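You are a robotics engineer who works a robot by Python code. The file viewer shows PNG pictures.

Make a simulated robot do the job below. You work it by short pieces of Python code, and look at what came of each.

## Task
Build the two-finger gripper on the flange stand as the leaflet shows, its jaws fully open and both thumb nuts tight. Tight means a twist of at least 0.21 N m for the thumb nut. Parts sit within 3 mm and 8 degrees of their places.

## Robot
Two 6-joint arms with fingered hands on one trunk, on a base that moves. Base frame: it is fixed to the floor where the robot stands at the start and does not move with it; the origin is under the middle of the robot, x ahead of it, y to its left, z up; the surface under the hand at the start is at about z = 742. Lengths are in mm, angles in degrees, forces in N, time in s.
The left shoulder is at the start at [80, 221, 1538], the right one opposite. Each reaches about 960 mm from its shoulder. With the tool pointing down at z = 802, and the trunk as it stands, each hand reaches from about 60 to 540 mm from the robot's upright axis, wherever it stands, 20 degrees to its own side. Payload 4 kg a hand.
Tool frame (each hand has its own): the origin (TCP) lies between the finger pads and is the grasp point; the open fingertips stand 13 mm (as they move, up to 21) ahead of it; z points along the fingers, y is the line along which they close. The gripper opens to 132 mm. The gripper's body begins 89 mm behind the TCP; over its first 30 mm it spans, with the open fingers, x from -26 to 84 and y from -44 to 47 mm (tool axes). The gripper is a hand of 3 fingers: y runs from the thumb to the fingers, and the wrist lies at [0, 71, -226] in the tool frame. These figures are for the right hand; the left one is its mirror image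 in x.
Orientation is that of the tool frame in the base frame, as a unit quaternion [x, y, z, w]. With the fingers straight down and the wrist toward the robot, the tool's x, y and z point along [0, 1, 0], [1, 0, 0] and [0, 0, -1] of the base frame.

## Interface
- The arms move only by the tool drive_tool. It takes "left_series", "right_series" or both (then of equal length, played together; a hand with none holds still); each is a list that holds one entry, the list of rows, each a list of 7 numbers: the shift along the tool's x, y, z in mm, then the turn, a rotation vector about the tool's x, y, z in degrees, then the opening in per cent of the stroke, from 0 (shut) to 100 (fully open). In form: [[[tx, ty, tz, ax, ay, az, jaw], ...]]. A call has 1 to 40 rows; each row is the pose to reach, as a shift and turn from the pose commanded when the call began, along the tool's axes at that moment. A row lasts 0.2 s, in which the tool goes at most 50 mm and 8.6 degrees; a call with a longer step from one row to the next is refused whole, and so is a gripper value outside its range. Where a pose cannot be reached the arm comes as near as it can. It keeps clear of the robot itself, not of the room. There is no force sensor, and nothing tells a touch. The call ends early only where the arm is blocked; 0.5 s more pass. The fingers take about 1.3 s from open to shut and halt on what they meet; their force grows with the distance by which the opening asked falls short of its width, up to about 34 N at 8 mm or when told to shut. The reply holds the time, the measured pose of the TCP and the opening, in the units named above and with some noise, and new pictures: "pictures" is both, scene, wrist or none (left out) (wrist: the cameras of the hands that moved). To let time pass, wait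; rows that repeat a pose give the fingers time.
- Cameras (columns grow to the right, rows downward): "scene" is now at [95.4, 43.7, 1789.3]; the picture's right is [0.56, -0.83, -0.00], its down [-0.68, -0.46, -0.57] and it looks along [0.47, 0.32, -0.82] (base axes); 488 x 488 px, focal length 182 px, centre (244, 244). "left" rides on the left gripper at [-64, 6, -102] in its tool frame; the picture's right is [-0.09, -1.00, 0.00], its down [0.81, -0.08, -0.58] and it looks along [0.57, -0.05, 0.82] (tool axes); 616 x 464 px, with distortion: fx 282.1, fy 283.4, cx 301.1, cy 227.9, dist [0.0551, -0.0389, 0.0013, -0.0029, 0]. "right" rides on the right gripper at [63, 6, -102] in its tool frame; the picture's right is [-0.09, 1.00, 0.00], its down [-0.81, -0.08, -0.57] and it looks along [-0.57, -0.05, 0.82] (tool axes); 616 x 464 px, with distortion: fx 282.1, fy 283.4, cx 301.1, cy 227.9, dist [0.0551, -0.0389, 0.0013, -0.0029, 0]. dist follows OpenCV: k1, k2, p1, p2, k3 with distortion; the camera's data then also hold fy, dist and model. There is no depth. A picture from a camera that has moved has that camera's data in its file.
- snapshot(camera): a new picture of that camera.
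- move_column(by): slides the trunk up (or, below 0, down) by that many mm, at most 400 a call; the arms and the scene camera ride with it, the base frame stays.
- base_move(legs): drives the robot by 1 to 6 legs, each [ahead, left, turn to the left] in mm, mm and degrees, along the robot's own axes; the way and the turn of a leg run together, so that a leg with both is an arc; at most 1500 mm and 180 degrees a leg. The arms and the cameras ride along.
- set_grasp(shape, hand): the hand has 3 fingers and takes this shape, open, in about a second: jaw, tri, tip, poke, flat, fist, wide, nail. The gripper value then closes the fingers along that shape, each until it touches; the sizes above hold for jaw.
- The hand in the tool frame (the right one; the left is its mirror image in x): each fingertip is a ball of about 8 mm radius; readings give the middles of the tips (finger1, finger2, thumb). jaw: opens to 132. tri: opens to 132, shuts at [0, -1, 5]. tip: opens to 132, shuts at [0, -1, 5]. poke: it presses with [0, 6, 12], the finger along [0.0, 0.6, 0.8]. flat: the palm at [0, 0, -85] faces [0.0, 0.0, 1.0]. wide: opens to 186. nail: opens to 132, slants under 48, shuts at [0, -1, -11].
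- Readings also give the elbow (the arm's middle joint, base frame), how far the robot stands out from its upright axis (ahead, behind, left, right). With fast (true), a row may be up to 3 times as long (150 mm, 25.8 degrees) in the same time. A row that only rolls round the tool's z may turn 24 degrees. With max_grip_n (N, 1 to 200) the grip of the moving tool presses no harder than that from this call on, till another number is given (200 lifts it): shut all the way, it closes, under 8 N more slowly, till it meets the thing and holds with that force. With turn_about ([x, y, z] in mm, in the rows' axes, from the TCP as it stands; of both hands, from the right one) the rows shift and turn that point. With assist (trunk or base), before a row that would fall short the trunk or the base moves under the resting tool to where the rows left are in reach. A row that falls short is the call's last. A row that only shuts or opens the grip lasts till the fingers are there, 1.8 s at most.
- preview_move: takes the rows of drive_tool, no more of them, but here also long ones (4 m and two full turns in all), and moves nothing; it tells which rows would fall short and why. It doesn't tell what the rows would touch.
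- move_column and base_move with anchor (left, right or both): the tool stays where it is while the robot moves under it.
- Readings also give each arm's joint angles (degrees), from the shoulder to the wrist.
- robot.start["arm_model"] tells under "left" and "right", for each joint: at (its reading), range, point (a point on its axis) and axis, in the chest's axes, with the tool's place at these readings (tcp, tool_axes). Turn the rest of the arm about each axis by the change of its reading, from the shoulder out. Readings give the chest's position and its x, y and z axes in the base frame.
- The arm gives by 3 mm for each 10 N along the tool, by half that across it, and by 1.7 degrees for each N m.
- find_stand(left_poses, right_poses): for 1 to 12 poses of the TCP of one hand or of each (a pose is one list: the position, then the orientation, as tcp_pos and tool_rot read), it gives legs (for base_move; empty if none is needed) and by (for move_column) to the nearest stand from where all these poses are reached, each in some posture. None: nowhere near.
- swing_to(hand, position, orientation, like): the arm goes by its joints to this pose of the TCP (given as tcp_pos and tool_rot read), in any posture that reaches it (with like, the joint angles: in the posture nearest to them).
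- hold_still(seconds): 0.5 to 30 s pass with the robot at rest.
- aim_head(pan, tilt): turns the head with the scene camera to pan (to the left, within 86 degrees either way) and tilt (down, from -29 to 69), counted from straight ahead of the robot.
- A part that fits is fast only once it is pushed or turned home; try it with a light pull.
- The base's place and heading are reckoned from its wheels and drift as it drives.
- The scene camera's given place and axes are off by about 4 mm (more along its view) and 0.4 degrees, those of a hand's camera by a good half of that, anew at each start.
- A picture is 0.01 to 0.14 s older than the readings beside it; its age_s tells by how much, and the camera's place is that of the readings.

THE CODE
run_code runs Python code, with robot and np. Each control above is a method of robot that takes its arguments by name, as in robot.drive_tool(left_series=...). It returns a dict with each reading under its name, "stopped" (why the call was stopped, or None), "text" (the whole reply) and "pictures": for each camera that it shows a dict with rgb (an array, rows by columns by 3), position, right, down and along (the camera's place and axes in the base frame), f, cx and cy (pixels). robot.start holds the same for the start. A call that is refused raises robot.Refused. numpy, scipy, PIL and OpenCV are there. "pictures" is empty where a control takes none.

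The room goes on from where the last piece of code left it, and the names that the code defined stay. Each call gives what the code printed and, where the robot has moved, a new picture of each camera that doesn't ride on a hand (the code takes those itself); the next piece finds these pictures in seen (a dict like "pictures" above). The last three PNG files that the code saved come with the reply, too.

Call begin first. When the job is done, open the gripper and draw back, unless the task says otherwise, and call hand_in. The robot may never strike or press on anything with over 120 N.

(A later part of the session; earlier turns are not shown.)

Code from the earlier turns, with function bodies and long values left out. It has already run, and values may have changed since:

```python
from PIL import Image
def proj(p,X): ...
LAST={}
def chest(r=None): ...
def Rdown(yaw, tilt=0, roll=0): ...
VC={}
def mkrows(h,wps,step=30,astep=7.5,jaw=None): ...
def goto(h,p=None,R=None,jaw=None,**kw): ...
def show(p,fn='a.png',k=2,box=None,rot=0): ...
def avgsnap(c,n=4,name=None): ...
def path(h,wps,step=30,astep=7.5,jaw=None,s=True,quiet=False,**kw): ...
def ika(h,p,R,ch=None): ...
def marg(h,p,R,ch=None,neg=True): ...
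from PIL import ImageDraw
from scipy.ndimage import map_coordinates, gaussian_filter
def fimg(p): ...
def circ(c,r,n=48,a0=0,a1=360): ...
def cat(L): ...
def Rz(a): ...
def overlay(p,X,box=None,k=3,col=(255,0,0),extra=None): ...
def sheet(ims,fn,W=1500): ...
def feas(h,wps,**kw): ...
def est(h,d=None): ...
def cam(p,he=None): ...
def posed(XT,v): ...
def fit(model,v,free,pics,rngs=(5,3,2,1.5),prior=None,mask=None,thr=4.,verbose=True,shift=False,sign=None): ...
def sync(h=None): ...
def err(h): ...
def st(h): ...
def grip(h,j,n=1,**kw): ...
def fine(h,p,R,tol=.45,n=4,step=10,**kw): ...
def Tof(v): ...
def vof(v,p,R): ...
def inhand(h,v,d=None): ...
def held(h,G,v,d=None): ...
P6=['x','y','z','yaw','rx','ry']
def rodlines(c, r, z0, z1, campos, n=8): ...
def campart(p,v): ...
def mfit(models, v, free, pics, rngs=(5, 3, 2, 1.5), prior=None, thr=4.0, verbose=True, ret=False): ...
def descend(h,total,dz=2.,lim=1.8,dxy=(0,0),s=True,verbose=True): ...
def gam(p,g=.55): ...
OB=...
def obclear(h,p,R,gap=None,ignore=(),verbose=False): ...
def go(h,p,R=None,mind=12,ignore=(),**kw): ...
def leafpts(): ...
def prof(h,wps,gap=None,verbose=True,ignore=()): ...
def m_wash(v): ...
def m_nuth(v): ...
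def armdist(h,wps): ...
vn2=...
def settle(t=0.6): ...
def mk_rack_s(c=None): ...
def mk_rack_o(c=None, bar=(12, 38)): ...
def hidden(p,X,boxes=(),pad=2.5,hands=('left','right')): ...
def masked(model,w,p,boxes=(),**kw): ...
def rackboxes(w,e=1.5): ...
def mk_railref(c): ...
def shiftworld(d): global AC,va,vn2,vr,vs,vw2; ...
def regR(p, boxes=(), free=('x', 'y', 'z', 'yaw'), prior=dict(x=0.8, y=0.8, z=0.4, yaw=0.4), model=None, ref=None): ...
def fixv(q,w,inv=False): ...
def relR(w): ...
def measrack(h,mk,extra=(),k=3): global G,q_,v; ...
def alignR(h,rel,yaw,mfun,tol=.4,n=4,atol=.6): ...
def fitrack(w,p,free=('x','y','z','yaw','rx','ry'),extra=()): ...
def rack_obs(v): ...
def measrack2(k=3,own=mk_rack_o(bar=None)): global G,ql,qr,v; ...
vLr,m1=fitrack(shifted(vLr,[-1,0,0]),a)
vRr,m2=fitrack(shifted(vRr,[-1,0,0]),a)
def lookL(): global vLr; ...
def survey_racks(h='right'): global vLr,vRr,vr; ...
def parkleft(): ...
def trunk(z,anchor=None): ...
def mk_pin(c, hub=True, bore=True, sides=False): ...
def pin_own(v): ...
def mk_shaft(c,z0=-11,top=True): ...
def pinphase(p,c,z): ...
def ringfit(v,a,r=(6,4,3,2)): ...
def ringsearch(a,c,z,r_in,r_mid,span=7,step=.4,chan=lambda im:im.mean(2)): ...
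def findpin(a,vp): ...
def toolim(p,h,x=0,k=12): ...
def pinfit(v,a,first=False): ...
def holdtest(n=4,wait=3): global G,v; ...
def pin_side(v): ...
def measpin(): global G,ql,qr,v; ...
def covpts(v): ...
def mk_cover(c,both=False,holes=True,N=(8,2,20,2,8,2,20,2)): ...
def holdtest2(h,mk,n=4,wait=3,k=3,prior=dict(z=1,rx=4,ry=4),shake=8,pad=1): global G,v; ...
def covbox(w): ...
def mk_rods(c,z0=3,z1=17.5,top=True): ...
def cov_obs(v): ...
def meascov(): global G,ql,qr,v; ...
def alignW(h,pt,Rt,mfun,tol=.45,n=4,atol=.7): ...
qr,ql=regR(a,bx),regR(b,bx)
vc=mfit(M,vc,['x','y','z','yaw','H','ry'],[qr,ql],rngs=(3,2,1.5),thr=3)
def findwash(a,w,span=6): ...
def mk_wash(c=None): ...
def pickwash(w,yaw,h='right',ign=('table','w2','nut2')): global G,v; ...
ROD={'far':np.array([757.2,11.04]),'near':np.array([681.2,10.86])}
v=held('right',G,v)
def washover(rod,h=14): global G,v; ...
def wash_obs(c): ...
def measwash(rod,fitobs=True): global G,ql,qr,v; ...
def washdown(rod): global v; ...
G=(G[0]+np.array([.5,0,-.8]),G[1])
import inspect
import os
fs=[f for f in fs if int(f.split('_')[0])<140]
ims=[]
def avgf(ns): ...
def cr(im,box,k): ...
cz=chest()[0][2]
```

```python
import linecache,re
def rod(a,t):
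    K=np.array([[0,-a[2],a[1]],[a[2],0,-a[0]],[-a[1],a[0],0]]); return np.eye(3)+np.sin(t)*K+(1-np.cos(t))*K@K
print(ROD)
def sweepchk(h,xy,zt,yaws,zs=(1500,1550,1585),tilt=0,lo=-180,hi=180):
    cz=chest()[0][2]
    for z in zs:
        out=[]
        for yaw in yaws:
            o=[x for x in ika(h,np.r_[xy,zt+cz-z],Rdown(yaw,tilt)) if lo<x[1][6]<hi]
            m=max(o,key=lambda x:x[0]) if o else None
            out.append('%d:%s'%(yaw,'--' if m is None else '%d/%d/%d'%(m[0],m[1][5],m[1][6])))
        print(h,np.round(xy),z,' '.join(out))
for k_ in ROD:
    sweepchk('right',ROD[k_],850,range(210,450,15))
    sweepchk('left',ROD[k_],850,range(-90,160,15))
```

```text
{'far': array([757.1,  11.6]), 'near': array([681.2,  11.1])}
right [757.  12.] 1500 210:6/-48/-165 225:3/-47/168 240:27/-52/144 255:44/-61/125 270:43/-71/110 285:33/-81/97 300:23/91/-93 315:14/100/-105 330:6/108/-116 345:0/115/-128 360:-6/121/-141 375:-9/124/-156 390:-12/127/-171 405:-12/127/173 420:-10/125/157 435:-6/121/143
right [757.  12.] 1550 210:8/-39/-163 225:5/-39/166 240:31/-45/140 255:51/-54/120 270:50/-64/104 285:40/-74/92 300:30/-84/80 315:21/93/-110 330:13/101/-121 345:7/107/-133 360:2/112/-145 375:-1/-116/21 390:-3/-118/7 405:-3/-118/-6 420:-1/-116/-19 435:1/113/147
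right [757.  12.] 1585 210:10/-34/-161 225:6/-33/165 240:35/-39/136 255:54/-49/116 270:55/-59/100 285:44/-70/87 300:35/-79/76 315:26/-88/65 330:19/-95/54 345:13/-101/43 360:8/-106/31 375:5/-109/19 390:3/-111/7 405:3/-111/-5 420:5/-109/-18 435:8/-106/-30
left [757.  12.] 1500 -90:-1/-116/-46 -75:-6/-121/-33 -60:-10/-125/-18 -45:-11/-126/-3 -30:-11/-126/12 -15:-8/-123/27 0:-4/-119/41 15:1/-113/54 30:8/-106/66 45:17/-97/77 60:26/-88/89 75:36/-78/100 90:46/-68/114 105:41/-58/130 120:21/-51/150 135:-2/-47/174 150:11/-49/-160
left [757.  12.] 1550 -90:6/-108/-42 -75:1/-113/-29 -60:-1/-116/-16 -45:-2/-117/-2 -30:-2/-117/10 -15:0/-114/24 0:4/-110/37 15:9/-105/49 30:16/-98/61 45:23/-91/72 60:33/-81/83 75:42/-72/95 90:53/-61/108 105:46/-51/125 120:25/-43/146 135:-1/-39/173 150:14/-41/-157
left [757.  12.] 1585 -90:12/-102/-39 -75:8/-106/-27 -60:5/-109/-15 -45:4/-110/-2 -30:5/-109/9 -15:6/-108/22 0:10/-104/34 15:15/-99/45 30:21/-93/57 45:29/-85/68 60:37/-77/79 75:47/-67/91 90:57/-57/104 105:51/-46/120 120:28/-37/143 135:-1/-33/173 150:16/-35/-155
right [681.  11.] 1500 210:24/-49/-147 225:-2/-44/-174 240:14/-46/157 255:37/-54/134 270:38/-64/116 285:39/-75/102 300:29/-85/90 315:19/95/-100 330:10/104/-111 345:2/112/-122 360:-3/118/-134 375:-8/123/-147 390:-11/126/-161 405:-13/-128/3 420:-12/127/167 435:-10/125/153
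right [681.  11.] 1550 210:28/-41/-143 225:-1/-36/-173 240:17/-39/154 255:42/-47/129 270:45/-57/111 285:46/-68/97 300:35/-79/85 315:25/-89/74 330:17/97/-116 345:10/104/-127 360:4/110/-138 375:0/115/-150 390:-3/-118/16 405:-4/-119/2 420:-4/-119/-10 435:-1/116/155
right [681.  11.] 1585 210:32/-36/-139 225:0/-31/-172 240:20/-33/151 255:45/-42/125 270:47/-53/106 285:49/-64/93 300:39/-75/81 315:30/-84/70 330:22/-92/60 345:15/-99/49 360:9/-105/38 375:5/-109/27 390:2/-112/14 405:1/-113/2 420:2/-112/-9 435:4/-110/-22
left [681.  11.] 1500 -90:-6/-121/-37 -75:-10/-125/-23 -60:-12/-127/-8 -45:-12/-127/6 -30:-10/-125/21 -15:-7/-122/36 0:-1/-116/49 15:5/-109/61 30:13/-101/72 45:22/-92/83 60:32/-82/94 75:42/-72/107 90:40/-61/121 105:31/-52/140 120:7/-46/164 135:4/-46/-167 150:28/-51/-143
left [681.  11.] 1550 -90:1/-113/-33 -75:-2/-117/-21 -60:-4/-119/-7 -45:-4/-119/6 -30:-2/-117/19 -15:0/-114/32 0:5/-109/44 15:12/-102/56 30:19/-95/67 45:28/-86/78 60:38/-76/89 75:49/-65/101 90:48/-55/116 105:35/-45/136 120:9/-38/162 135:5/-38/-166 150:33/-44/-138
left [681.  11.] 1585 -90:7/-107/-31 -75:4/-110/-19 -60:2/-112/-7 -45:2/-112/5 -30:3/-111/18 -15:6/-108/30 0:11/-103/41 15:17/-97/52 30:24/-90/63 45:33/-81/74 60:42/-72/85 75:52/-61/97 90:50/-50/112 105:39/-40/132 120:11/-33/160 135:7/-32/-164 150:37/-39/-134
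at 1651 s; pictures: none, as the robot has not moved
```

```python
R=Rdown(270,1); N2=np.array([vn2['x'],vn2['y']])
p_,_=est('right'); w=[(np.r_[p_[:2],900],R),(np.r_[N2,900],R)]
print(prof('right',w),armdist('right',w))
path('right',w,step=20); trunk(1490,'left'); st('right'); st('left')
print(grip('right',40/1.32,max_grip_n=6))
w=[(np.r_[N2,775],R)]; print(prof('right',w+[(np.r_[N2,738],R)],ignore=('table','nut2')))
go('right',np.r_[N2,775],R,ignore=('table','nut2'),step=15); settle(.6)
a=cam(avgsnap('right',3))
x,y=ringsearch(a,N2,751.6,2.4,6,span=6,step=.5); vn2.update(x=x,y=y); vn2=fit(m_nuth,vn2,['x','y','hr'],[a],rngs=(3,2,1.5))
sheet([overlay(gam(a,.8),posed(cat([m_nuth(vn2),circ([0,0,0],13.5,24),circ([0,0,-10.3],13.5,24)]),vn2)[0],k=8)],'a.png',1600); show(gam(a,.8),'b.png')
```

```text
margin 27.1 leaflet 156 obst 28 j6 64 q [ -0.  -2.   0.  90.  41. -88.  89.]
108.3087103776536 56.19693175761715
right p [ 858.11 -120.07  899.94] err [-0.59 -0.65 -0.06] [-0.19  0.26 -0.13] gap 19.1 q [  0  -3   0  91  41 -88  89]
chest [ 419.56   26.31 1494.5 ] [-746.0, 94.0] epoch 23
left p [625.06  92.42 856.28] err [0. 0. 0.] [0. 0. 0.] gap 131.7 q [-85 -36   0 114 -44 -90 -37]
right p [ 859.14 -119.43  839.32] err [0. 0. 0.] [0. 0. 0.] gap 19.1 q [  0  -3   0  90  41 -88  88]
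epoch 23 3 [ 417.6    26.58 1495.11]
right p [ 859.14 -119.43  839.32] err [0. 0. 0.] [0. 0. 0.] gap 19.1 q [  0  -3   0  90  41 -88  88]
left p [625.06  92.42 856.28] err [0. 0. 0.] [0. 0. 0.] gap 131.7 q [-85 -36   0 114 -44 -90 -37]
(40.3, array([[ 12.4,  28.1, -11.3],
       [-12. ,  27.7, -11.2],
       [  0.1, -28.8, -11.6]]))
margin 29.2 leaflet 173 obst 58 j6 74 q [ -0.   3.   0.  65.  43. -74.  76.]
116.61579190448606
right p [ 858.84 -120.27  774.43] err [ 0.14 -0.85 -0.57] [ 0.21 -0.22 -0.09] gap 40.6 q [  0   0   0  76  42 -79  80]
{'x': 850.04, 'y': -115.38, 'hr': 3.67} n 20 med 0.11 inl 0.95
at 1659 s; pictures: scene, a.png, b.png
```

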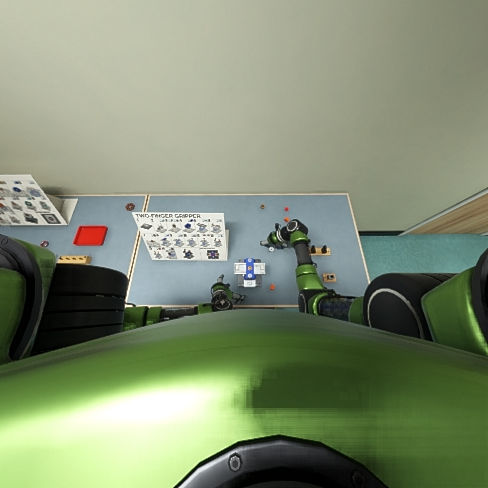

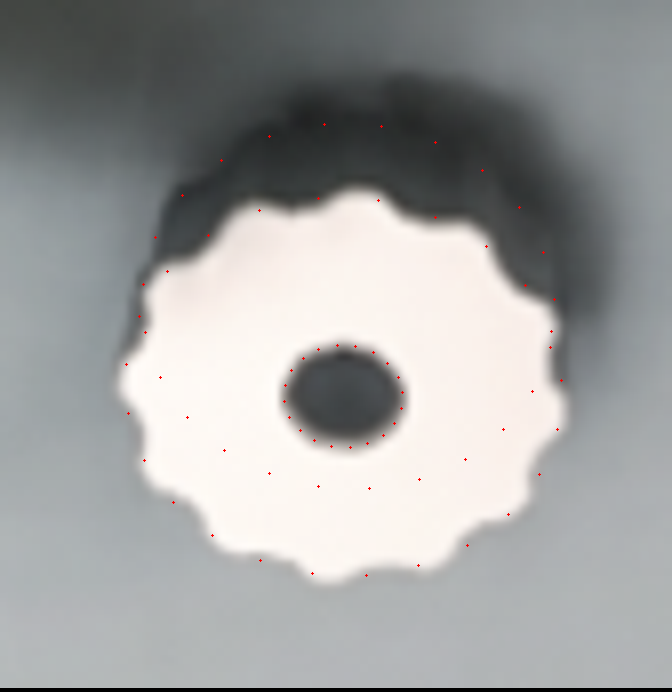

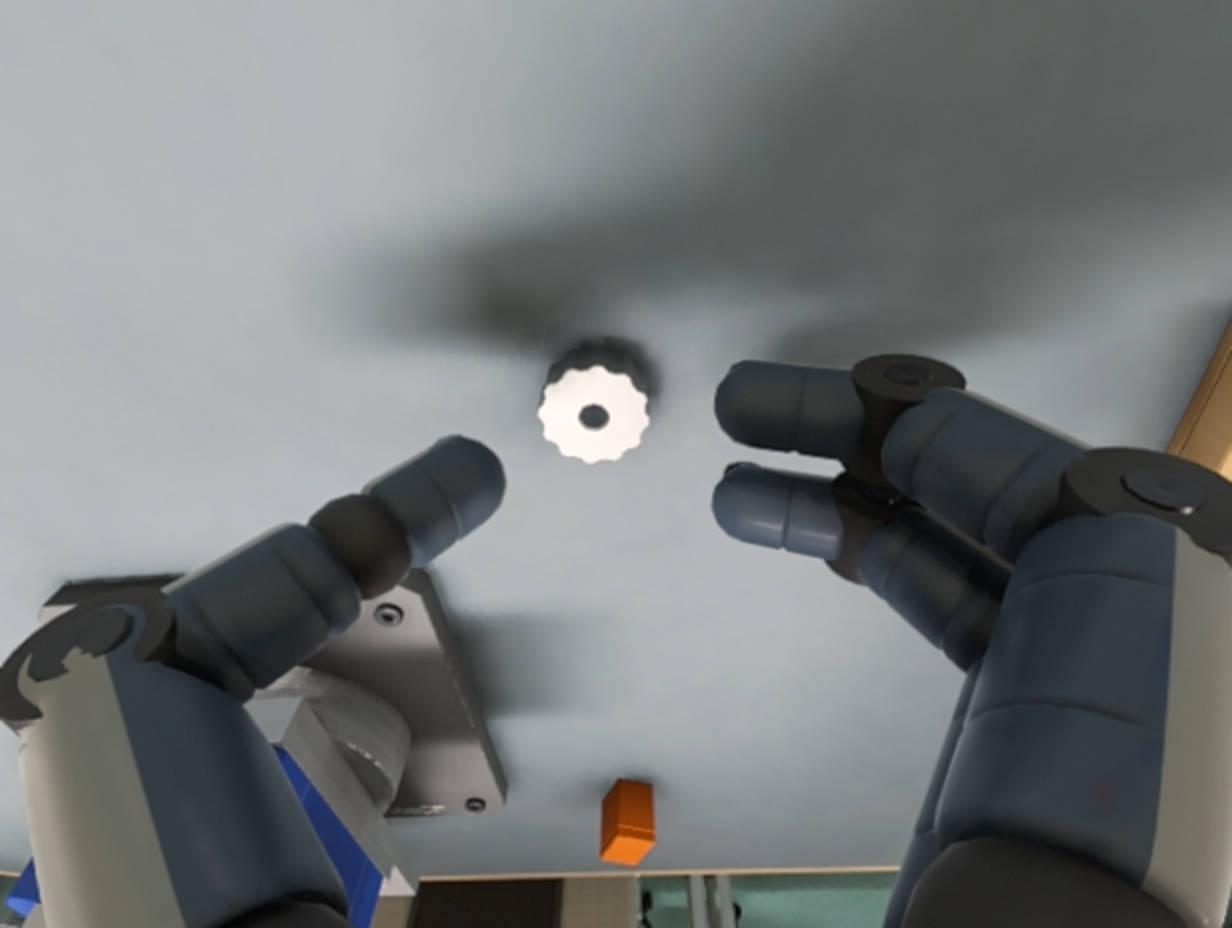

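```python
def lobes(v,z=0,n=72,a0=0,a1=360):
    t=np.radians(np.linspace(a0,a1,n,endpoint=(a1-a0<360))); r=v['r']+v['a']*np.cos(12*t); dr=-12*v['a']*np.sin(12*t)
    X=np.c_[r*np.cos(t),r*np.sin(t),z+0*t]; T=np.c_[dr*np.cos(t)-r*np.sin(t),dr*np.sin(t)+r*np.cos(t),0*t]; return X,T/np.linalg.norm(T,axis=1)[:,None]
def m_nut(v): return cat([circ([0,0,0],v['hr'],24),lobes(v)])
def nutyaw(p,v):
    im=fimg(p).mean(2); t=np.radians(np.arange(0,360,2.5)); c,R_=Tof(dict(v,yaw=0)); X=c+(v['r']*np.c_[np.cos(t),np.sin(t),0*t])@R_.T; ok=~hidden(p,X,())
    uv=proj(p,X); s_=map_coordinates(im,[uv[:,1],uv[:,0]],order=1); s_=(s_-s_[ok].mean())*ok; return float(np.degrees(np.angle((s_*np.exp(12j*t)).sum()))/12)
vn2.update(r=13.3,a=.6); vn2['yaw']=nutyaw(a,vn2)
NP=[a]
for d in ([-45,5,5],[25,5,15]):
    go('right',np.r_[N2,775]+d,R,ignore=('table','nut2'),step=15,quiet=True); settle(.6); NP.append(cam(avgsnap('right',3)))
vn2=mfit([masked(m_nut,vn2,q_) for q_ in NP],vn2,['x','y','z','yaw','r','a','hr'],NP,rngs=(5,3,2,1.5))
sheet([overlay(gam(q_,.8),posed(cat([m_nut(vn2),lobes(vn2,741.3-vn2['z'])]),vn2)[0],k=7) for q_ in NP],'a.png',1900)
```

```text
{'x': 851.04, 'y': -115.05, 'z': 752.97, 'yaw': -10.68, 'r': 13.26, 'a': 0.55, 'hr': 3.63} [(96, 0.54, 0.53), (96, 0.2, 0.96), (96, 0.22, 0.97)]
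at 1663 s; pictures: scene, a.png
```

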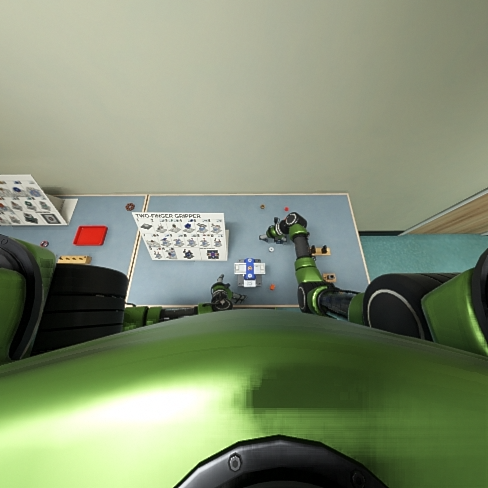

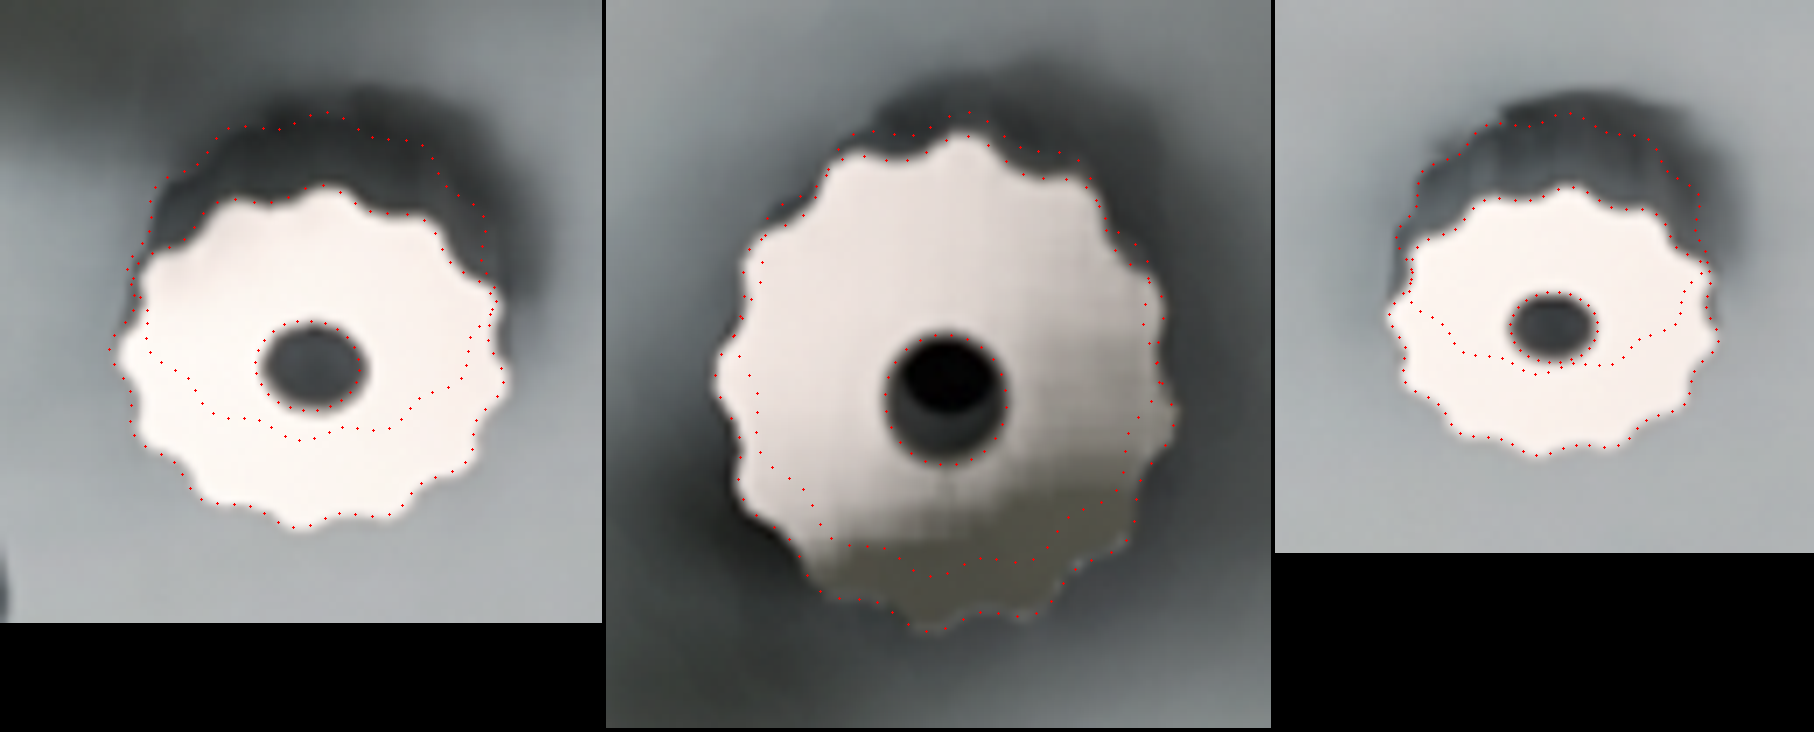

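```python
def picknut(w,yaw,h,ign,F=6):
    global v,G
    R=Rdown(yaw,1); P=np.array([w['x'],w['y'],756.])-R@[0,1.4,0]
    assert prof(h,[(P+[0,0,20],R),(P-[0,0,19],R)],ignore=ign)>20
    go(h,P+[0,0,20],R,ignore=ign,step=15,astep=5,quiet=True); fine(h,P,R,n=3,tol=.6)
    a=cam(avgsnap(h,3)); w=mfit([masked(m_nut,w,a)],w,['x','y','yaw'],[a],rngs=(3,2,1.5)); off=inhand(h,w)[0]; print('off',off)
    d=R@np.array([off[0],off[1]-1.4,0]); sync(h); p_=VC[h][0]; goto(h,np.r_[p_[:2]+d[:2],744],R,s=False,step=3,quiet=True)
    ok=descend(h,7,1.2,.9,s=False); assert not ok
    p_,R_=VC[h]; e,_=err(h); goto(h,p_+[0,0,e[2]-.2],R_,s=False,step=2,quiet=True); settle(.5)
    print(grip(h,0,max_grip_n=F)); settle(.6); st(h); zt=est(h)[0][2]
    a=cam(avgsnap(h,3)); v=mfit([masked(m_nut,w,a)],w,['x','y','yaw'],[a],rngs=(4,3,2,1.5)); G=inhand(h,v); print(G[0])
    p_,R_=VC[h]; goto(h,np.r_[p_[:2],zt+5],R_,s=False,step=3); settle(.6)
vn2['z']=753.2
picknut(vn2,270,'right',('table','nut2'))
holdtest2('right',lambda c:m_nut,n=3,wait=2,k=8,prior=dict(z=1,rx=4,ry=4)); print(v)
```

```text
margin 35.4 leaflet 167 obst 49 j6 73 q [ -1.   2.   0.  67.  43. -73.  77.]
right at [ 850.23 -113.11  756.08] err [-0.81  0.55  0.05] [ 0.15  0.21 -0.07] tries 3
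{'x': 851.2, 'y': -115.27, 'yaw': -11.04} [(96, 0.28, 0.95)]
off [0.98 2.22 2.83]
down 1.2 z 742.91 err [ 0.02 -0.61  0.11] [-0.37 -0.27 -0.09] 40.6
down 2.4 z 741.92 err [ 1.06 -0.79  0.32] [-0.41 -0.35 -0.06] 40.6
down 3.6 z 739.9 err [ 0.03 -0.02 -0.5 ] [-0.37 -0.23  0.03] 40.6
down 4.8 z 739.77 err [0.71 0.05 0.57] [-0.21 -0.34 -0.05] 39.9
down 6.0 z 739.8 err [0.34 0.1  1.8 ] [-0.19 -0.27  0.01] 39.9
(20.6, array([[ 12.2,  17.2, -12.4],
       [-11.7,  18.2, -11.6],
       [  0.5, -20. , -13. ]]))
right p [ 852.03 -114.    740.  ] err [ 0.82 -0.07  0.4 ] [-0.4  -0.24 -0.11] gap 20.5 q [ -1   1   0  68  43 -74  77]
{'x': 851.65, 'y': -114.32, 'yaw': -11.71} [(83, 0.32, 0.66)]
[ -0.32   0.19 -13.21]
right p [ 851.12 -114.5   745.51] err [-0.08 -0.58  0.51] [-0.36 -0.29 -0.03] gap 20.4 q [ -1   0   0  70  42 -74  78]
{'x': 850.68, 'y': -115.03, 'z': 758.34, 'yaw': -12.0, 'rx': 2.02, 'ry': 0.48} [(86, 0.29, 0.69)]
    [ -0.46   0.37 -12.88] 20.4 [[12.2, 17.2, -12.4], [-12.4, 17.2, -11.3], [0.5, -20.0, -13.0]]
{'x': 851.05, 'y': -114.18, 'z': 757.95, 'yaw': -11.67, 'rx': 1.05, 'ry': 2.23} [(88, 0.27, 0.73)]
    [ -0.33   0.05 -12.99] 20.7 [[12.2, 17.2, -12.4], [-12.4, 17.2, -11.3], [0.1, -20.1, -12.7]]
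{'x': 851.21, 'y': -113.66, 'z': 757.04, 'yaw': -12.14, 'rx': 0.72, 'ry': 0.48} [(90, 0.28, 0.73)]
    [ -0.74  -0.2  -12.92] 21.3 [[12.2, 17.2, -12.4], [-12.4, 17.2, -11.3], [0.1, -20.1, -12.7]]
{'x': 851.2132597250569, 'y': -113.6629771812907, 'z': 757.0350535714224, 'yaw': -12.13656141982585, 'rx': 0.7214394814072841, 'ry': 0.4823971878361226, 'hr': 3.633952536854045, 'r': 13.256753321477019, 'a': 0.5528709480498571}
at 1686 s; pictures: scene, a.png
```

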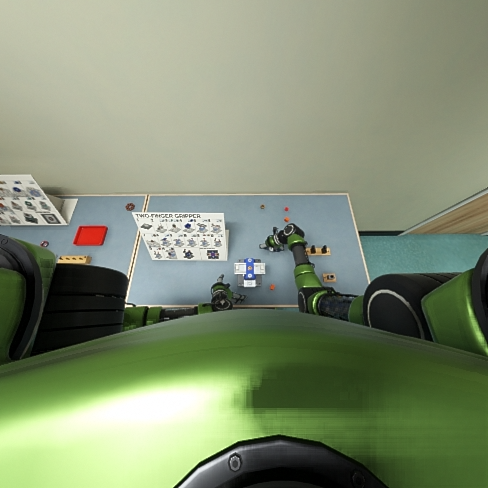

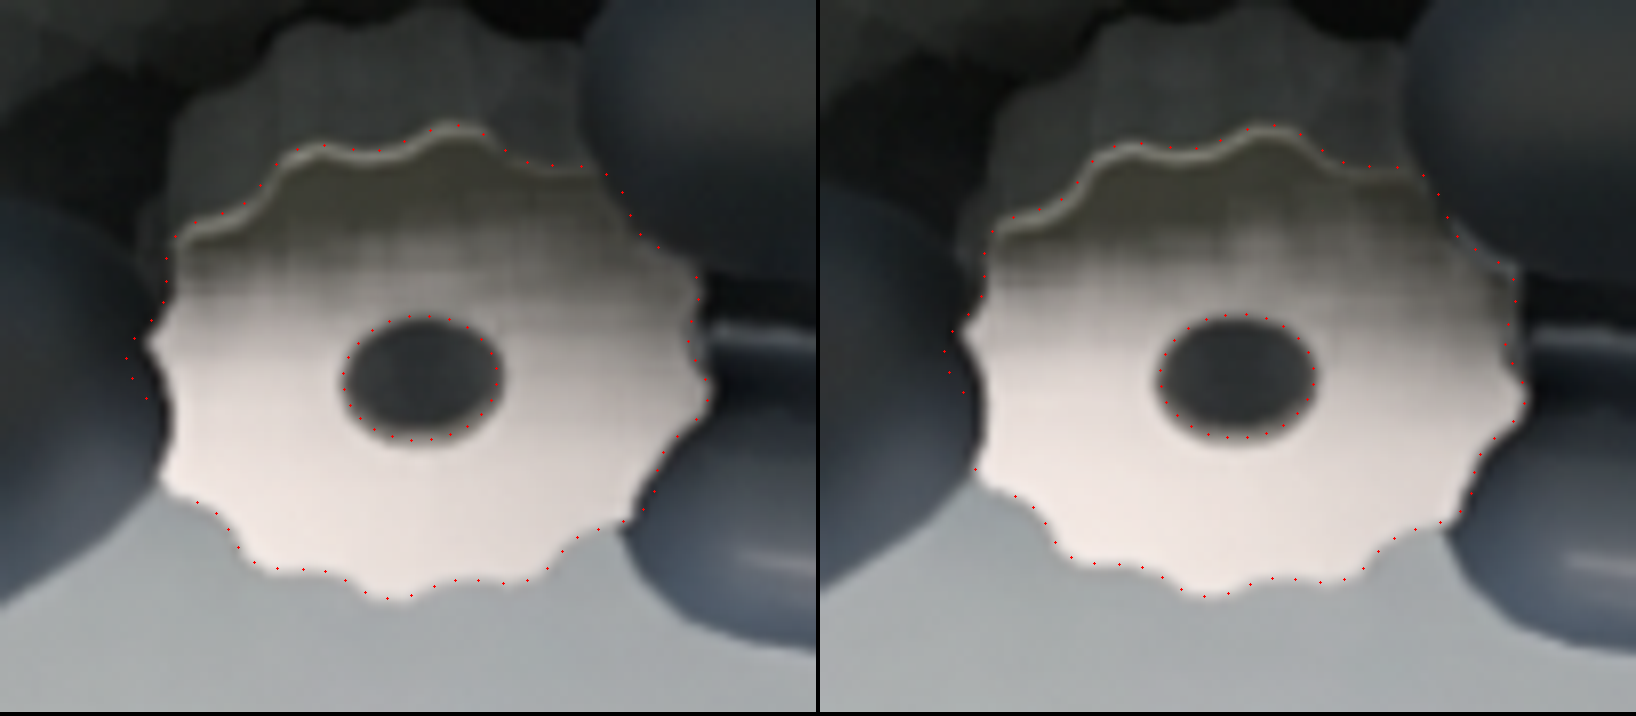

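```python
R=Rdown(270,1); p_,_=VC['right']
path('right',[(np.r_[p_[:2],760],R)],s=False,step=5,quiet=True); path('right',[(np.r_[p_[:2],815],R)],s=False,step=10,quiet=True)
trunk(1560,'left'); st('right'); print(LAST['right_finger_gap'])
OB.pop('nut2',None)
def nut_obs(c):
    def m(v):
        a=np.degrees(np.arctan2(c[1],c[0])); return cat([lobes(v,-v['H'],24,a-60,a+60),lobes(v,0,24,a-60,a+60),rodlines([0,0],v['r']+.35,-v['H']+1,-2,c,5)])
    return m
def measnut(k_,h='right',obs=True):
    global v,G,qr,ql
    o='left' if h=='right' else 'right'
    a=cam(avgsnap(h,3)); b=cam(avgsnap(o,3)); w=held(h,G,v); w['H']=11.9
    bx=rackboxes(vLr)+rackboxes(vRr)+covbox(vc); qr,ql=regR(a,bx),regR(b,bx); v=fixv(qr,w)
    M=[masked(m_nut,v,qr,pad=-.5),nut_obs(campart(ql,v))]
    v=mfit(M if obs else M[:1],v,P6,[qr,ql] if obs else [qr],rngs=(3,2,1.5),prior=dict(z=1,rx=3,ry=3),thr=3); G=inhand(h,fixv(qr,v,True))
    c,R_=Tof(v); print('nut bottom rel rod tip',c+R_@[0,0,-v['H']]-np.r_[ROD[k_],860.3],'G',G[0])
    sheet([overlay(gam(q,.7),np.r_[posed(mm(v),v)[0],posed(rodlines([0,0],3,852,859.5,q['position']-np.r_[ROD[k_],0],5),dict(x=ROD[k_][0],y=ROD[k_][1],z=0,yaw=0,rx=0,ry=0))[0]],k=9) for q,mm in zip((qr,ql),M)],'a.png',1900)
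tp=np.r_[ROD['far'],860.3+12+11.9]-R@G[0]; p_,_=est('right')
w=[(np.r_[p_[:2],888],R),(np.r_[tp[:2],888],R),(tp,R)]
print(prof('right',w,ignore=('table','rod1','rod2','cover','shaft')),armdist('right',w))
path('right',w,step=10,astep=3); settle(.6); measnut('far',obs=False)
```

```text
chest [ 419.99   27.33 1556.6 ] [-811.0, 29.0] epoch 24
left p [625.95  92.53 857.25] err [0. 0. 0.] [-0.  0.  0.] gap 131.7 q [-84 -33   0 102 -44 -83 -31]
right p [ 852.66 -114.35  880.86] err [0. 0. 0.] [0. 0. 0.] gap 21.3 q [ -1  -3   0  87  41 -84  87]
epoch 24 3 [ 418.19   26.37 1557.78]
right p [ 852.66 -114.35  880.86] err [0. 0. 0.] [0. 0. 0.] gap 21.3 q [ -1  -3   0  87  41 -84  87]
21.3
margin 29.5 leaflet 109 obst 16 j6 66 q [-27. -12.   0.  94.  40. -66. 106.]
109.444594184595 104.27878921706613
right p [757.46  11.5  871.64] err [-0.38 -0.13  0.36] [ 0.13  0.29 -0.06] gap 20.4 q [-27 -12   0  94  40 -66 105]
reg right [-0.38 -0.12  0.01] 0.09 36
reg left [-1.3   0.83 -0.7 ] 0.07 92
{'x': 755.31, 'y': 11.06, 'z': 884.16, 'yaw': -11.66, 'rx': 1.14, 'ry': -0.1} [(93, 0.2, 0.76)]
nut bottom rel rod tip [-1.72 -0.32 11.96] G [ -1.16  -0.14 -12.39]
at 1696 s; pictures: scene, a.png
```

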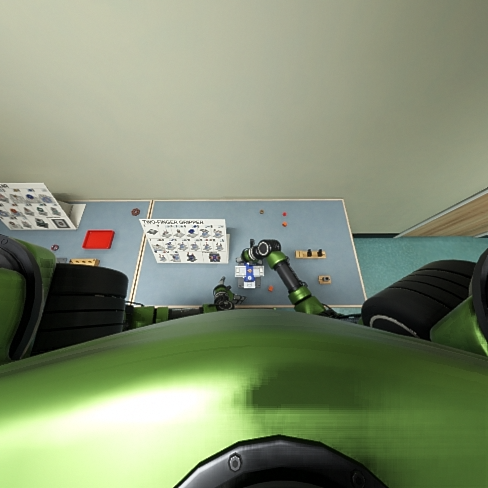

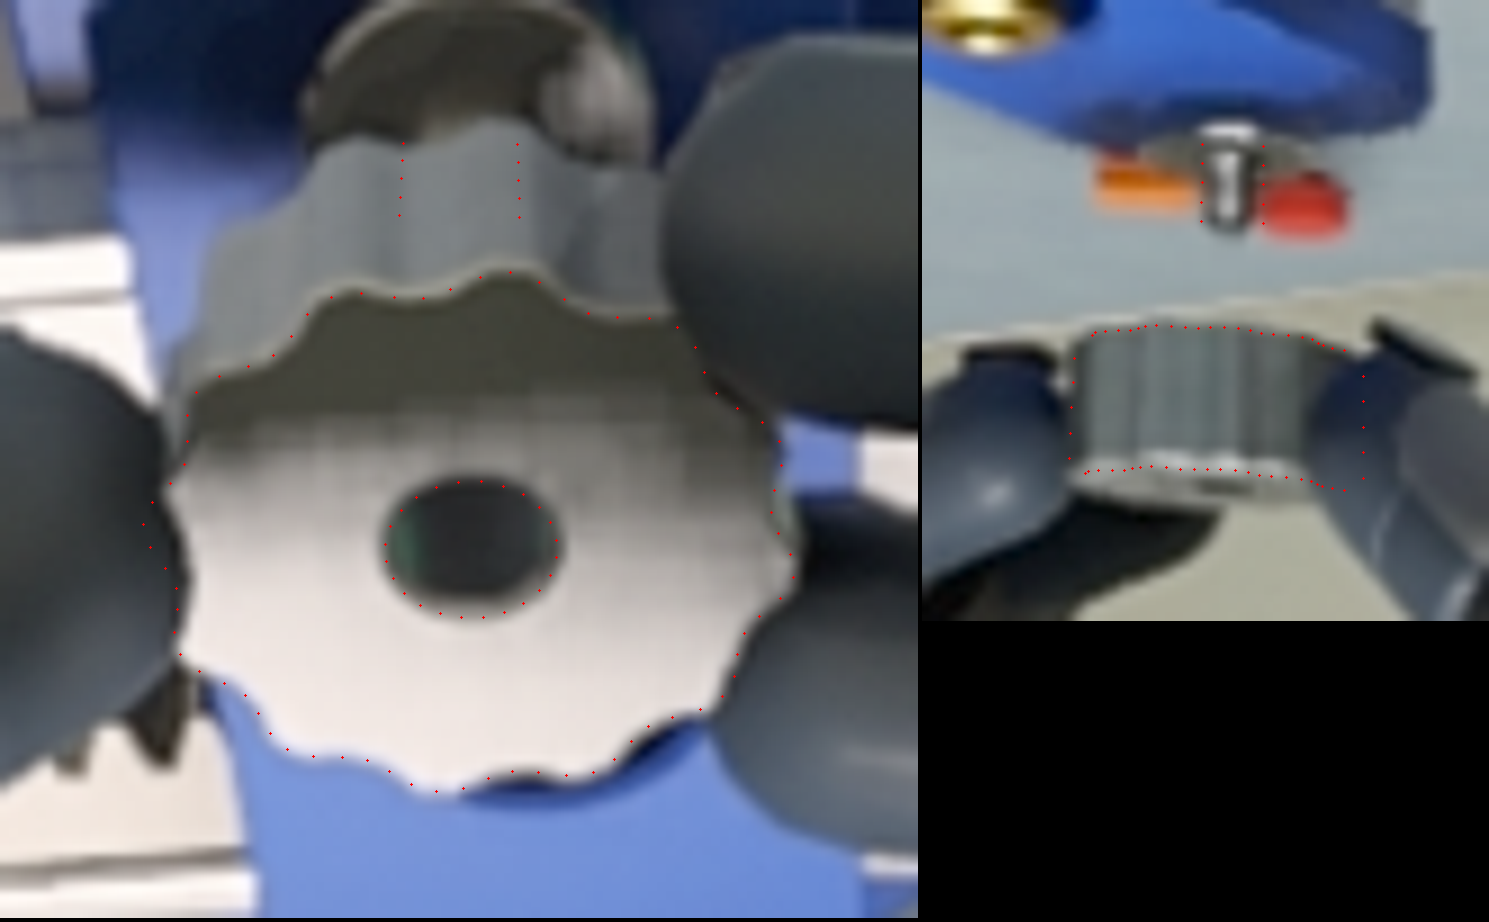

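```python
def nutalign(k_,h='right',hgt=2.):
    for i in range(3):
        c,R_=Tof(v); bt=c+R_@[0,0,-11.9]; sync(h); p_,R_=VC[h]; goto(h,p_+np.r_[ROD[k_],860.3+hgt]-bt,R_,s=False,step=4,quiet=True); settle(.5); measnut(k_,h,obs=True)
        c,R_=Tof(v); bt=c+R_@[0,0,-11.9]
        if np.hypot(*(bt[:2]-ROD[k_]))<.6: break
nutalign('far')
```

```text
reg right [-0.39 -0.43 -0.1 ] 0.1 32
reg left [-1.29  0.87 -0.7 ] 0.07 92
{'x': 757.8, 'y': 11.08, 'z': 872.8, 'yaw': -11.88, 'rx': 1.2, 'ry': -0.26} [(89, 0.28, 0.78), (49, 0.57, 0.55)]
nut bottom rel rod tip [ 0.81 -0.29  0.6 ] G [ -1.38  -0.17 -12.05]
reg right [-0.64  0.06  0.01] 0.14 34
reg left [-1.29  0.84 -0.7 ] 0.07 92
{'x': 756.18, 'y': 11.68, 'z': 874.14, 'yaw': -11.87, 'rx': 1.15, 'ry': -0.01} [(88, 0.27, 0.78), (48, 0.45, 0.71)]
nut bottom rel rod tip [-0.87  0.32  1.94] G [ -1.34  -0.17 -12.15]
reg right [-0.46 -0.01 -0.03] 0.17 33
reg left [-1.3   0.86 -0.7 ] 0.06 92
{'x': 757.08, 'y': 12.03, 'z': 874.87, 'yaw': -11.74, 'rx': 1.01, 'ry': -0.07} [(88, 0.26, 0.76), (50, 0.51, 0.64)]
nut bottom rel rod tip [0.03 0.64 2.67] G [ -1.17  -0.16 -12.38]
at 1700 s; pictures: scene, a.png
```

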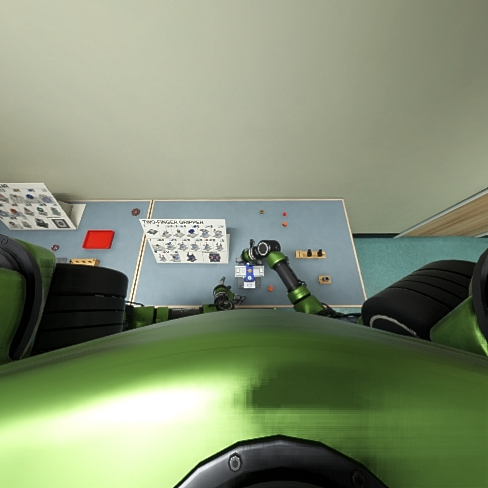

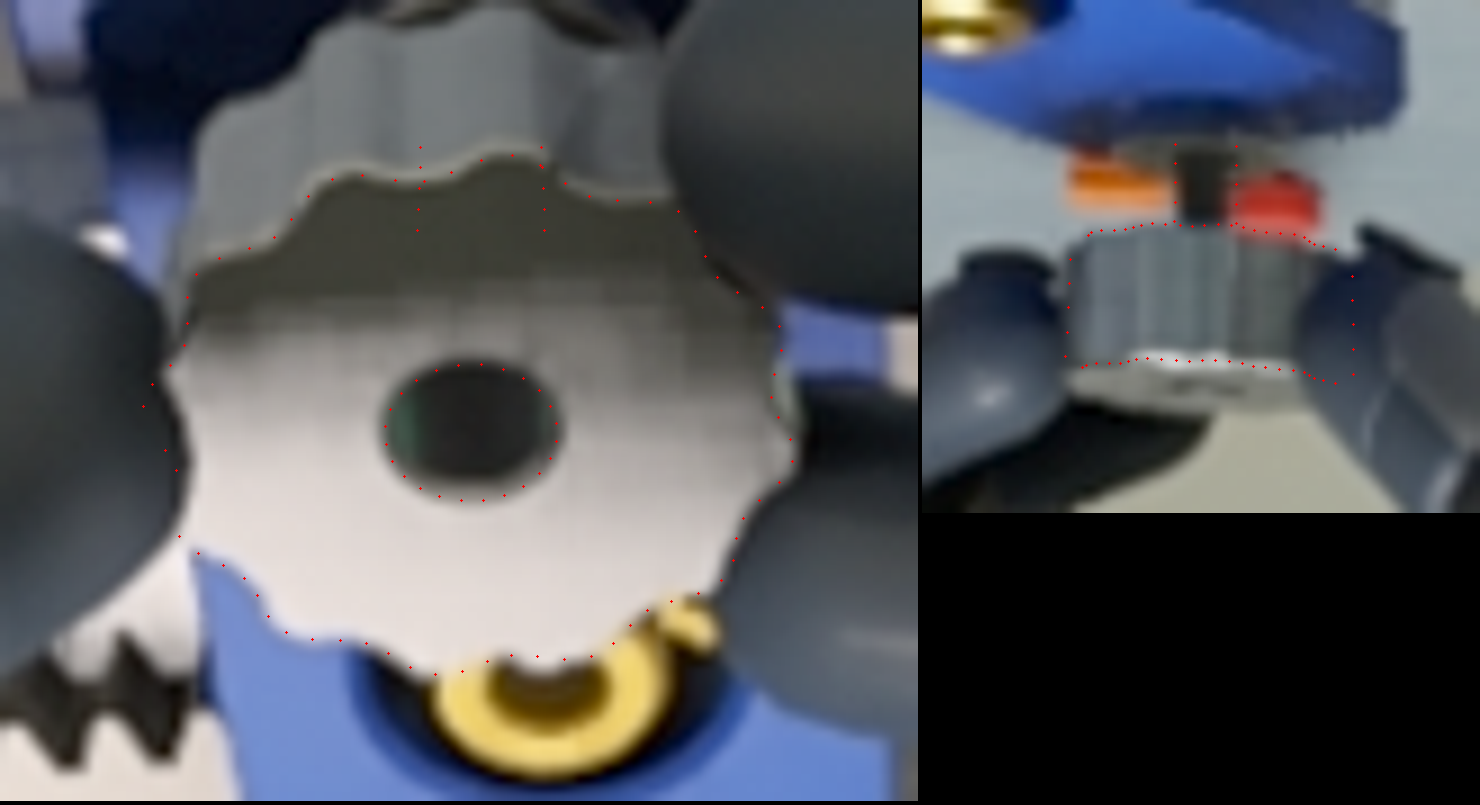

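```python
ok=descend('right',9,1.2,1.0,dxy=(0,-.4)); print(ok); measnut('far')
```

```text
down 1.2 z 862.04 err [0.19 0.14 0.73] [ 0.07 -0.01 -0.11] 20.2
down 2.4 z 860.12 err [-0.15  0.32  0.  ] [-0.02  0.05 -0.06] 20.2
down 3.6 z 859.56 err [1.35 1.2  0.65] [ 0.07 -0.1  -0.05] 20.2
down 4.8 z 857.54 err [ 0.59  0.17 -0.17] [-0.13 -0.01 -0.02] 19.6
down 6.0 z 857.56 err [0.98 0.16 1.05] [-0.1  -0.08 -0.09] 19.6
False
reg right [-0.64 -0.38 -0.09] 0.27 30
reg left [-1.29  0.93 -0.68] 0.09 92
{'x': 757.46, 'y': 11.34, 'z': 868.71, 'yaw': -11.93, 'rx': 0.25, 'ry': -0.32} [(90, 0.22, 0.8), (51, 0.47, 0.57)]
nut bottom rel rod tip [ 0.44 -0.23 -3.49] G [ -1.56   0.04 -11.23]
at 1705 s; pictures: scene, a.png
```

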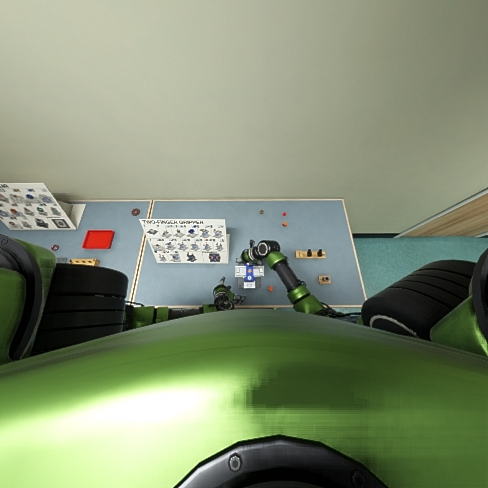

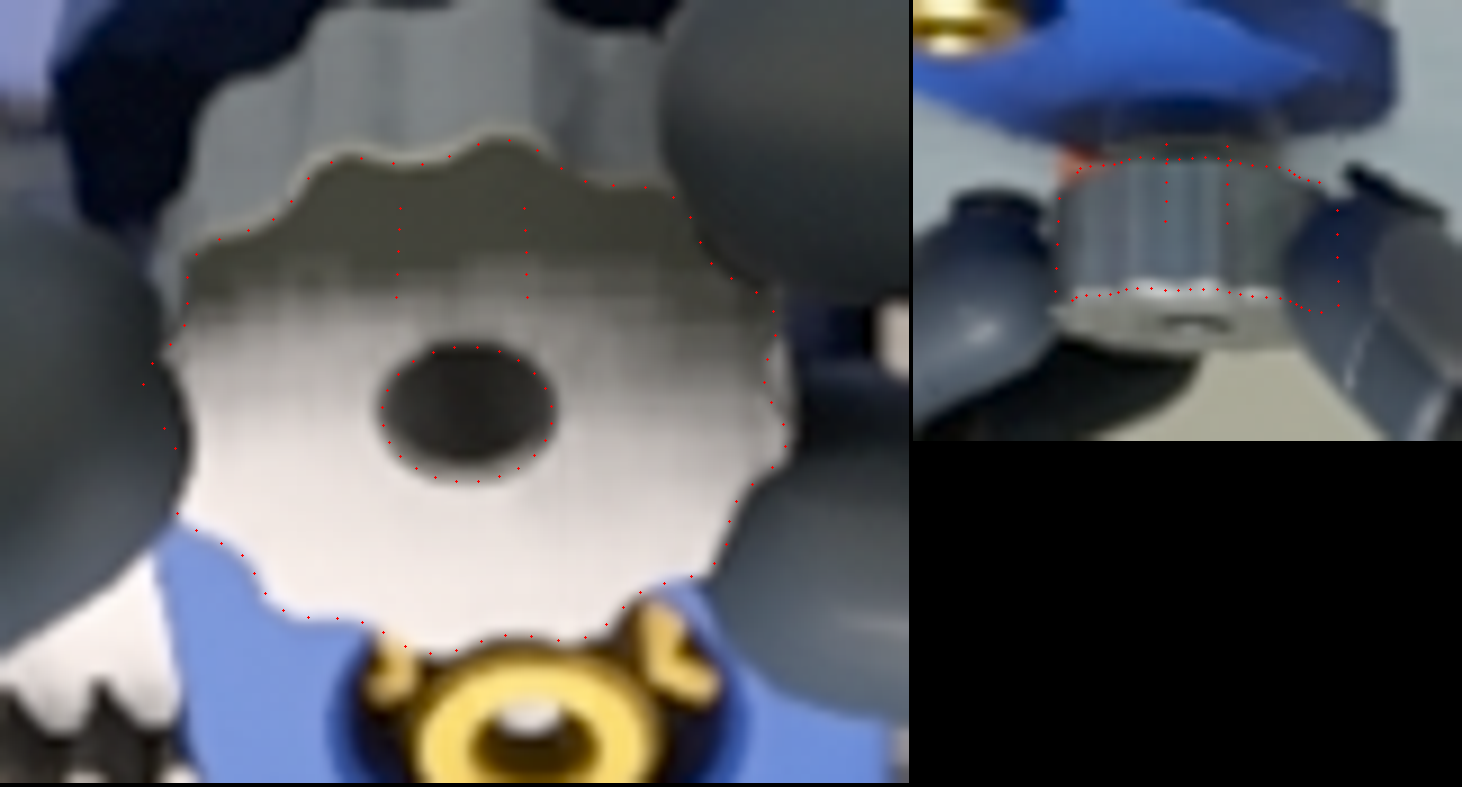

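```python
def twist(h,axis_xy,dyaw,dz=0,astep=4,quiet=False,**kw):
    # turn the commanded pose about an upright axis
    p_,R_=VC[h]; c=np.r_[axis_xy,0]; n=int(np.ceil(abs(dyaw)/astep))
    w=[(c+Rz(dyaw*i/n)@(p_-c)+[0,0,dz*i/n],Rz(dyaw*i/n)@R_) for i in range(1,n+1)]
    path(h,w,s=False,astep=8.4,quiet=True,**kw); settle(.5)
    if not quiet: e,a=err(h); print('twist',dyaw,'z',est(h)[0][2].round(2),'err',e,a,'gap',LAST[h+'_finger_gap'],'j7',LAST[h+'_joint angles'][6])
descend('right',1.5,.75,2.2,s=False)
ax=(VC['right'][0]+VC['right'][1]@G[0])[:2]
twist('right',ax,-28,-.3,astep=2); measnut('far')
```

```text
down 0.8 z 857.09 err [0.38 0.19 1.32] [-0.05 -0.02 -0.03] 19.6
down 1.5 z 857.1 err [0.34 0.19 2.09] [-0.05 -0.02 -0.03] 19.6
twist -28 z 856.72 err [0.78 0.87 2.  ] [ 0.09 -0.09  0.43] gap 20.0 j7 135.0
reg right [-0.39  0.25 -0.06] -0.33 35
reg left [-1.25  0.89 -0.66] 0.07 92
{'x': 757.78, 'y': 12.06, 'z': 868.64, 'yaw': -39.37, 'rx': -0.09, 'ry': 0.96} [(91, 0.24, 0.9), (54, 0.39, 0.61)]
nut bottom rel rod tip [ 0.52  0.57 -3.56] G [ -1.26   0.04 -11.98]
at 1711 s; pictures: scene, a.png
```

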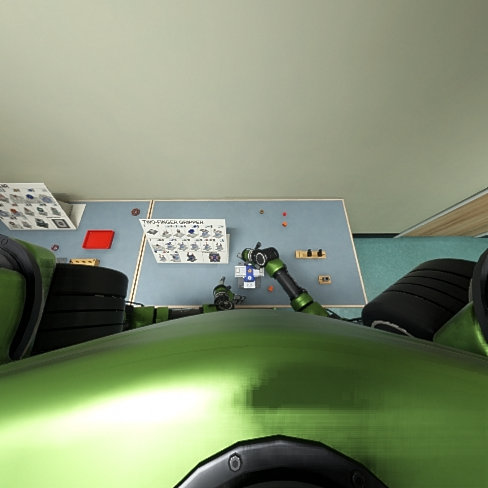

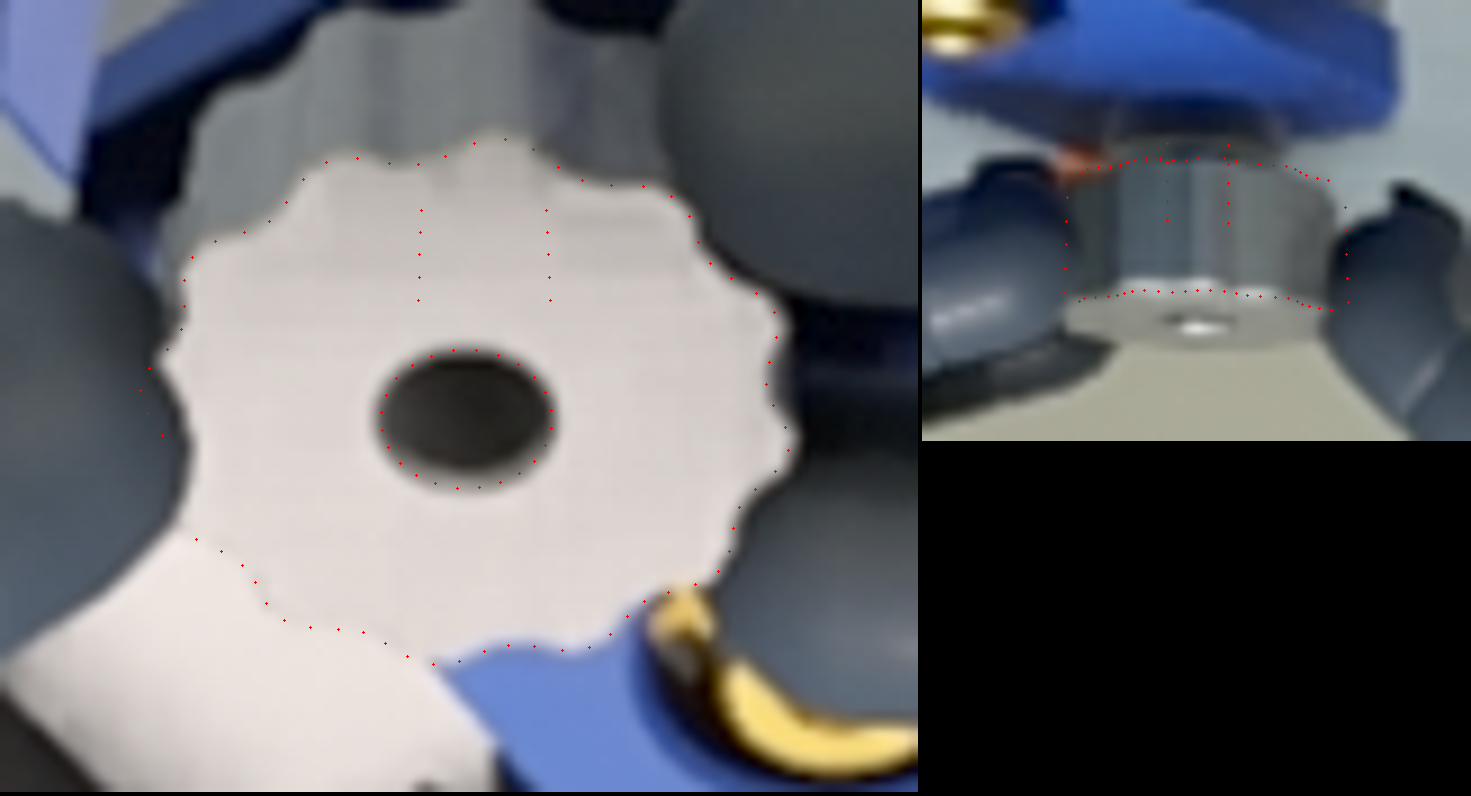

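```python
def yawof(R_): return np.degrees(np.arctan2(R_[1,1],R_[0,1]))%360
def nutpose(h,axis_xy,z,yaw,off=(-.6,.2)):
    R_=Rdown(yaw,1); return np.r_[axis_xy,z]-np.r_[(R_@[off[0],off[1],-11])[:2],0],R_
def nutmeas(k_,h='right',yawguess=None,show_=True):
    # nut on the rod: height and turn, from both cameras
    global v,G,qr,ql
    o='left' if h=='right' else 'right'
    a=cam(avgsnap(h,2)); b=cam(avgsnap(o,2)); bx=rackboxes(vLr)+rackboxes(vRr)+covbox(vc); ql=regR(b,bx); qr=a
    w=dict(v,rx=0,ry=0,x=ROD[k_][0],y=ROD[k_][1],H=11.9)
    if yawguess is not None: w['yaw']=yawguess
    m=masked(m_nut,w,a,pad=-.5); w1=mfit([m],w,['x','y','z','yaw'],[a],rngs=(5,3,2,1.5),prior=dict(x=1,y=1,z=1),thr=3,verbose=False)
    w['yaw']=w1['yaw']; m2=nut_obs(campart(ql,w)); w2=mfit([m2],w,['z'],[ql],rngs=(4,3,2,1.5),thr=3,verbose=False); v=w2
    print('   nut wrist',np.round([w1[k] for k in ('x','y','z','yaw')],2),'observer z',round(w2['z'],2),'inhand',inhand(h,w1)[0])
    if show_: sheet([overlay(gam(a,.7),posed(m(w1),w1)[0],k=8),overlay(gam(ql,.7),np.r_[posed(m2(w2),w2)[0],[np.r_[ROD[k_],845]]],k=12)],'a.png',1900)
    return w1
def windback(h,axis_xy,z,yaw1,op=34):
    sync(h); grip(h,op/1.32); settle(.5); y0=yawof(VC[h][1]); d=(yaw1-y0)%360
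    n=int(np.ceil(d/7.5)); w=[nutpose(h,axis_xy,z,y0+d*i/n) for i in range(0,n+1)]
    assert prof(h,w,ignore=('table','rod1','rod2','cover','shaft','ears','rail','housing'),verbose=False)>12
    path(h,w,s=False,astep=8.4,step=10,quiet=True); fine(h,*w[-1],tol=.7,n=3)
p_,R_=VC['right']; goto('right',p_+[0,0,1.7],R_,s=False,step=2,quiet=True)
AX=np.array([758.0,11.8])
windback('right',AX,852.5,345)
w1=nutmeas('far')
```

```text
right at [758.23  12.94 851.97] err [ 0.45  0.46 -0.53] [0.28 0.3  0.2 ] tries 3
reg left [-1.16  0.86 -0.61] -0.01 92
   nut wrist [758.38  11.04 869.02 -39.24] observer z 868.86 inhand [ -1.74   0.23 -17.06]
at 1719 s; pictures: scene, a.png
```

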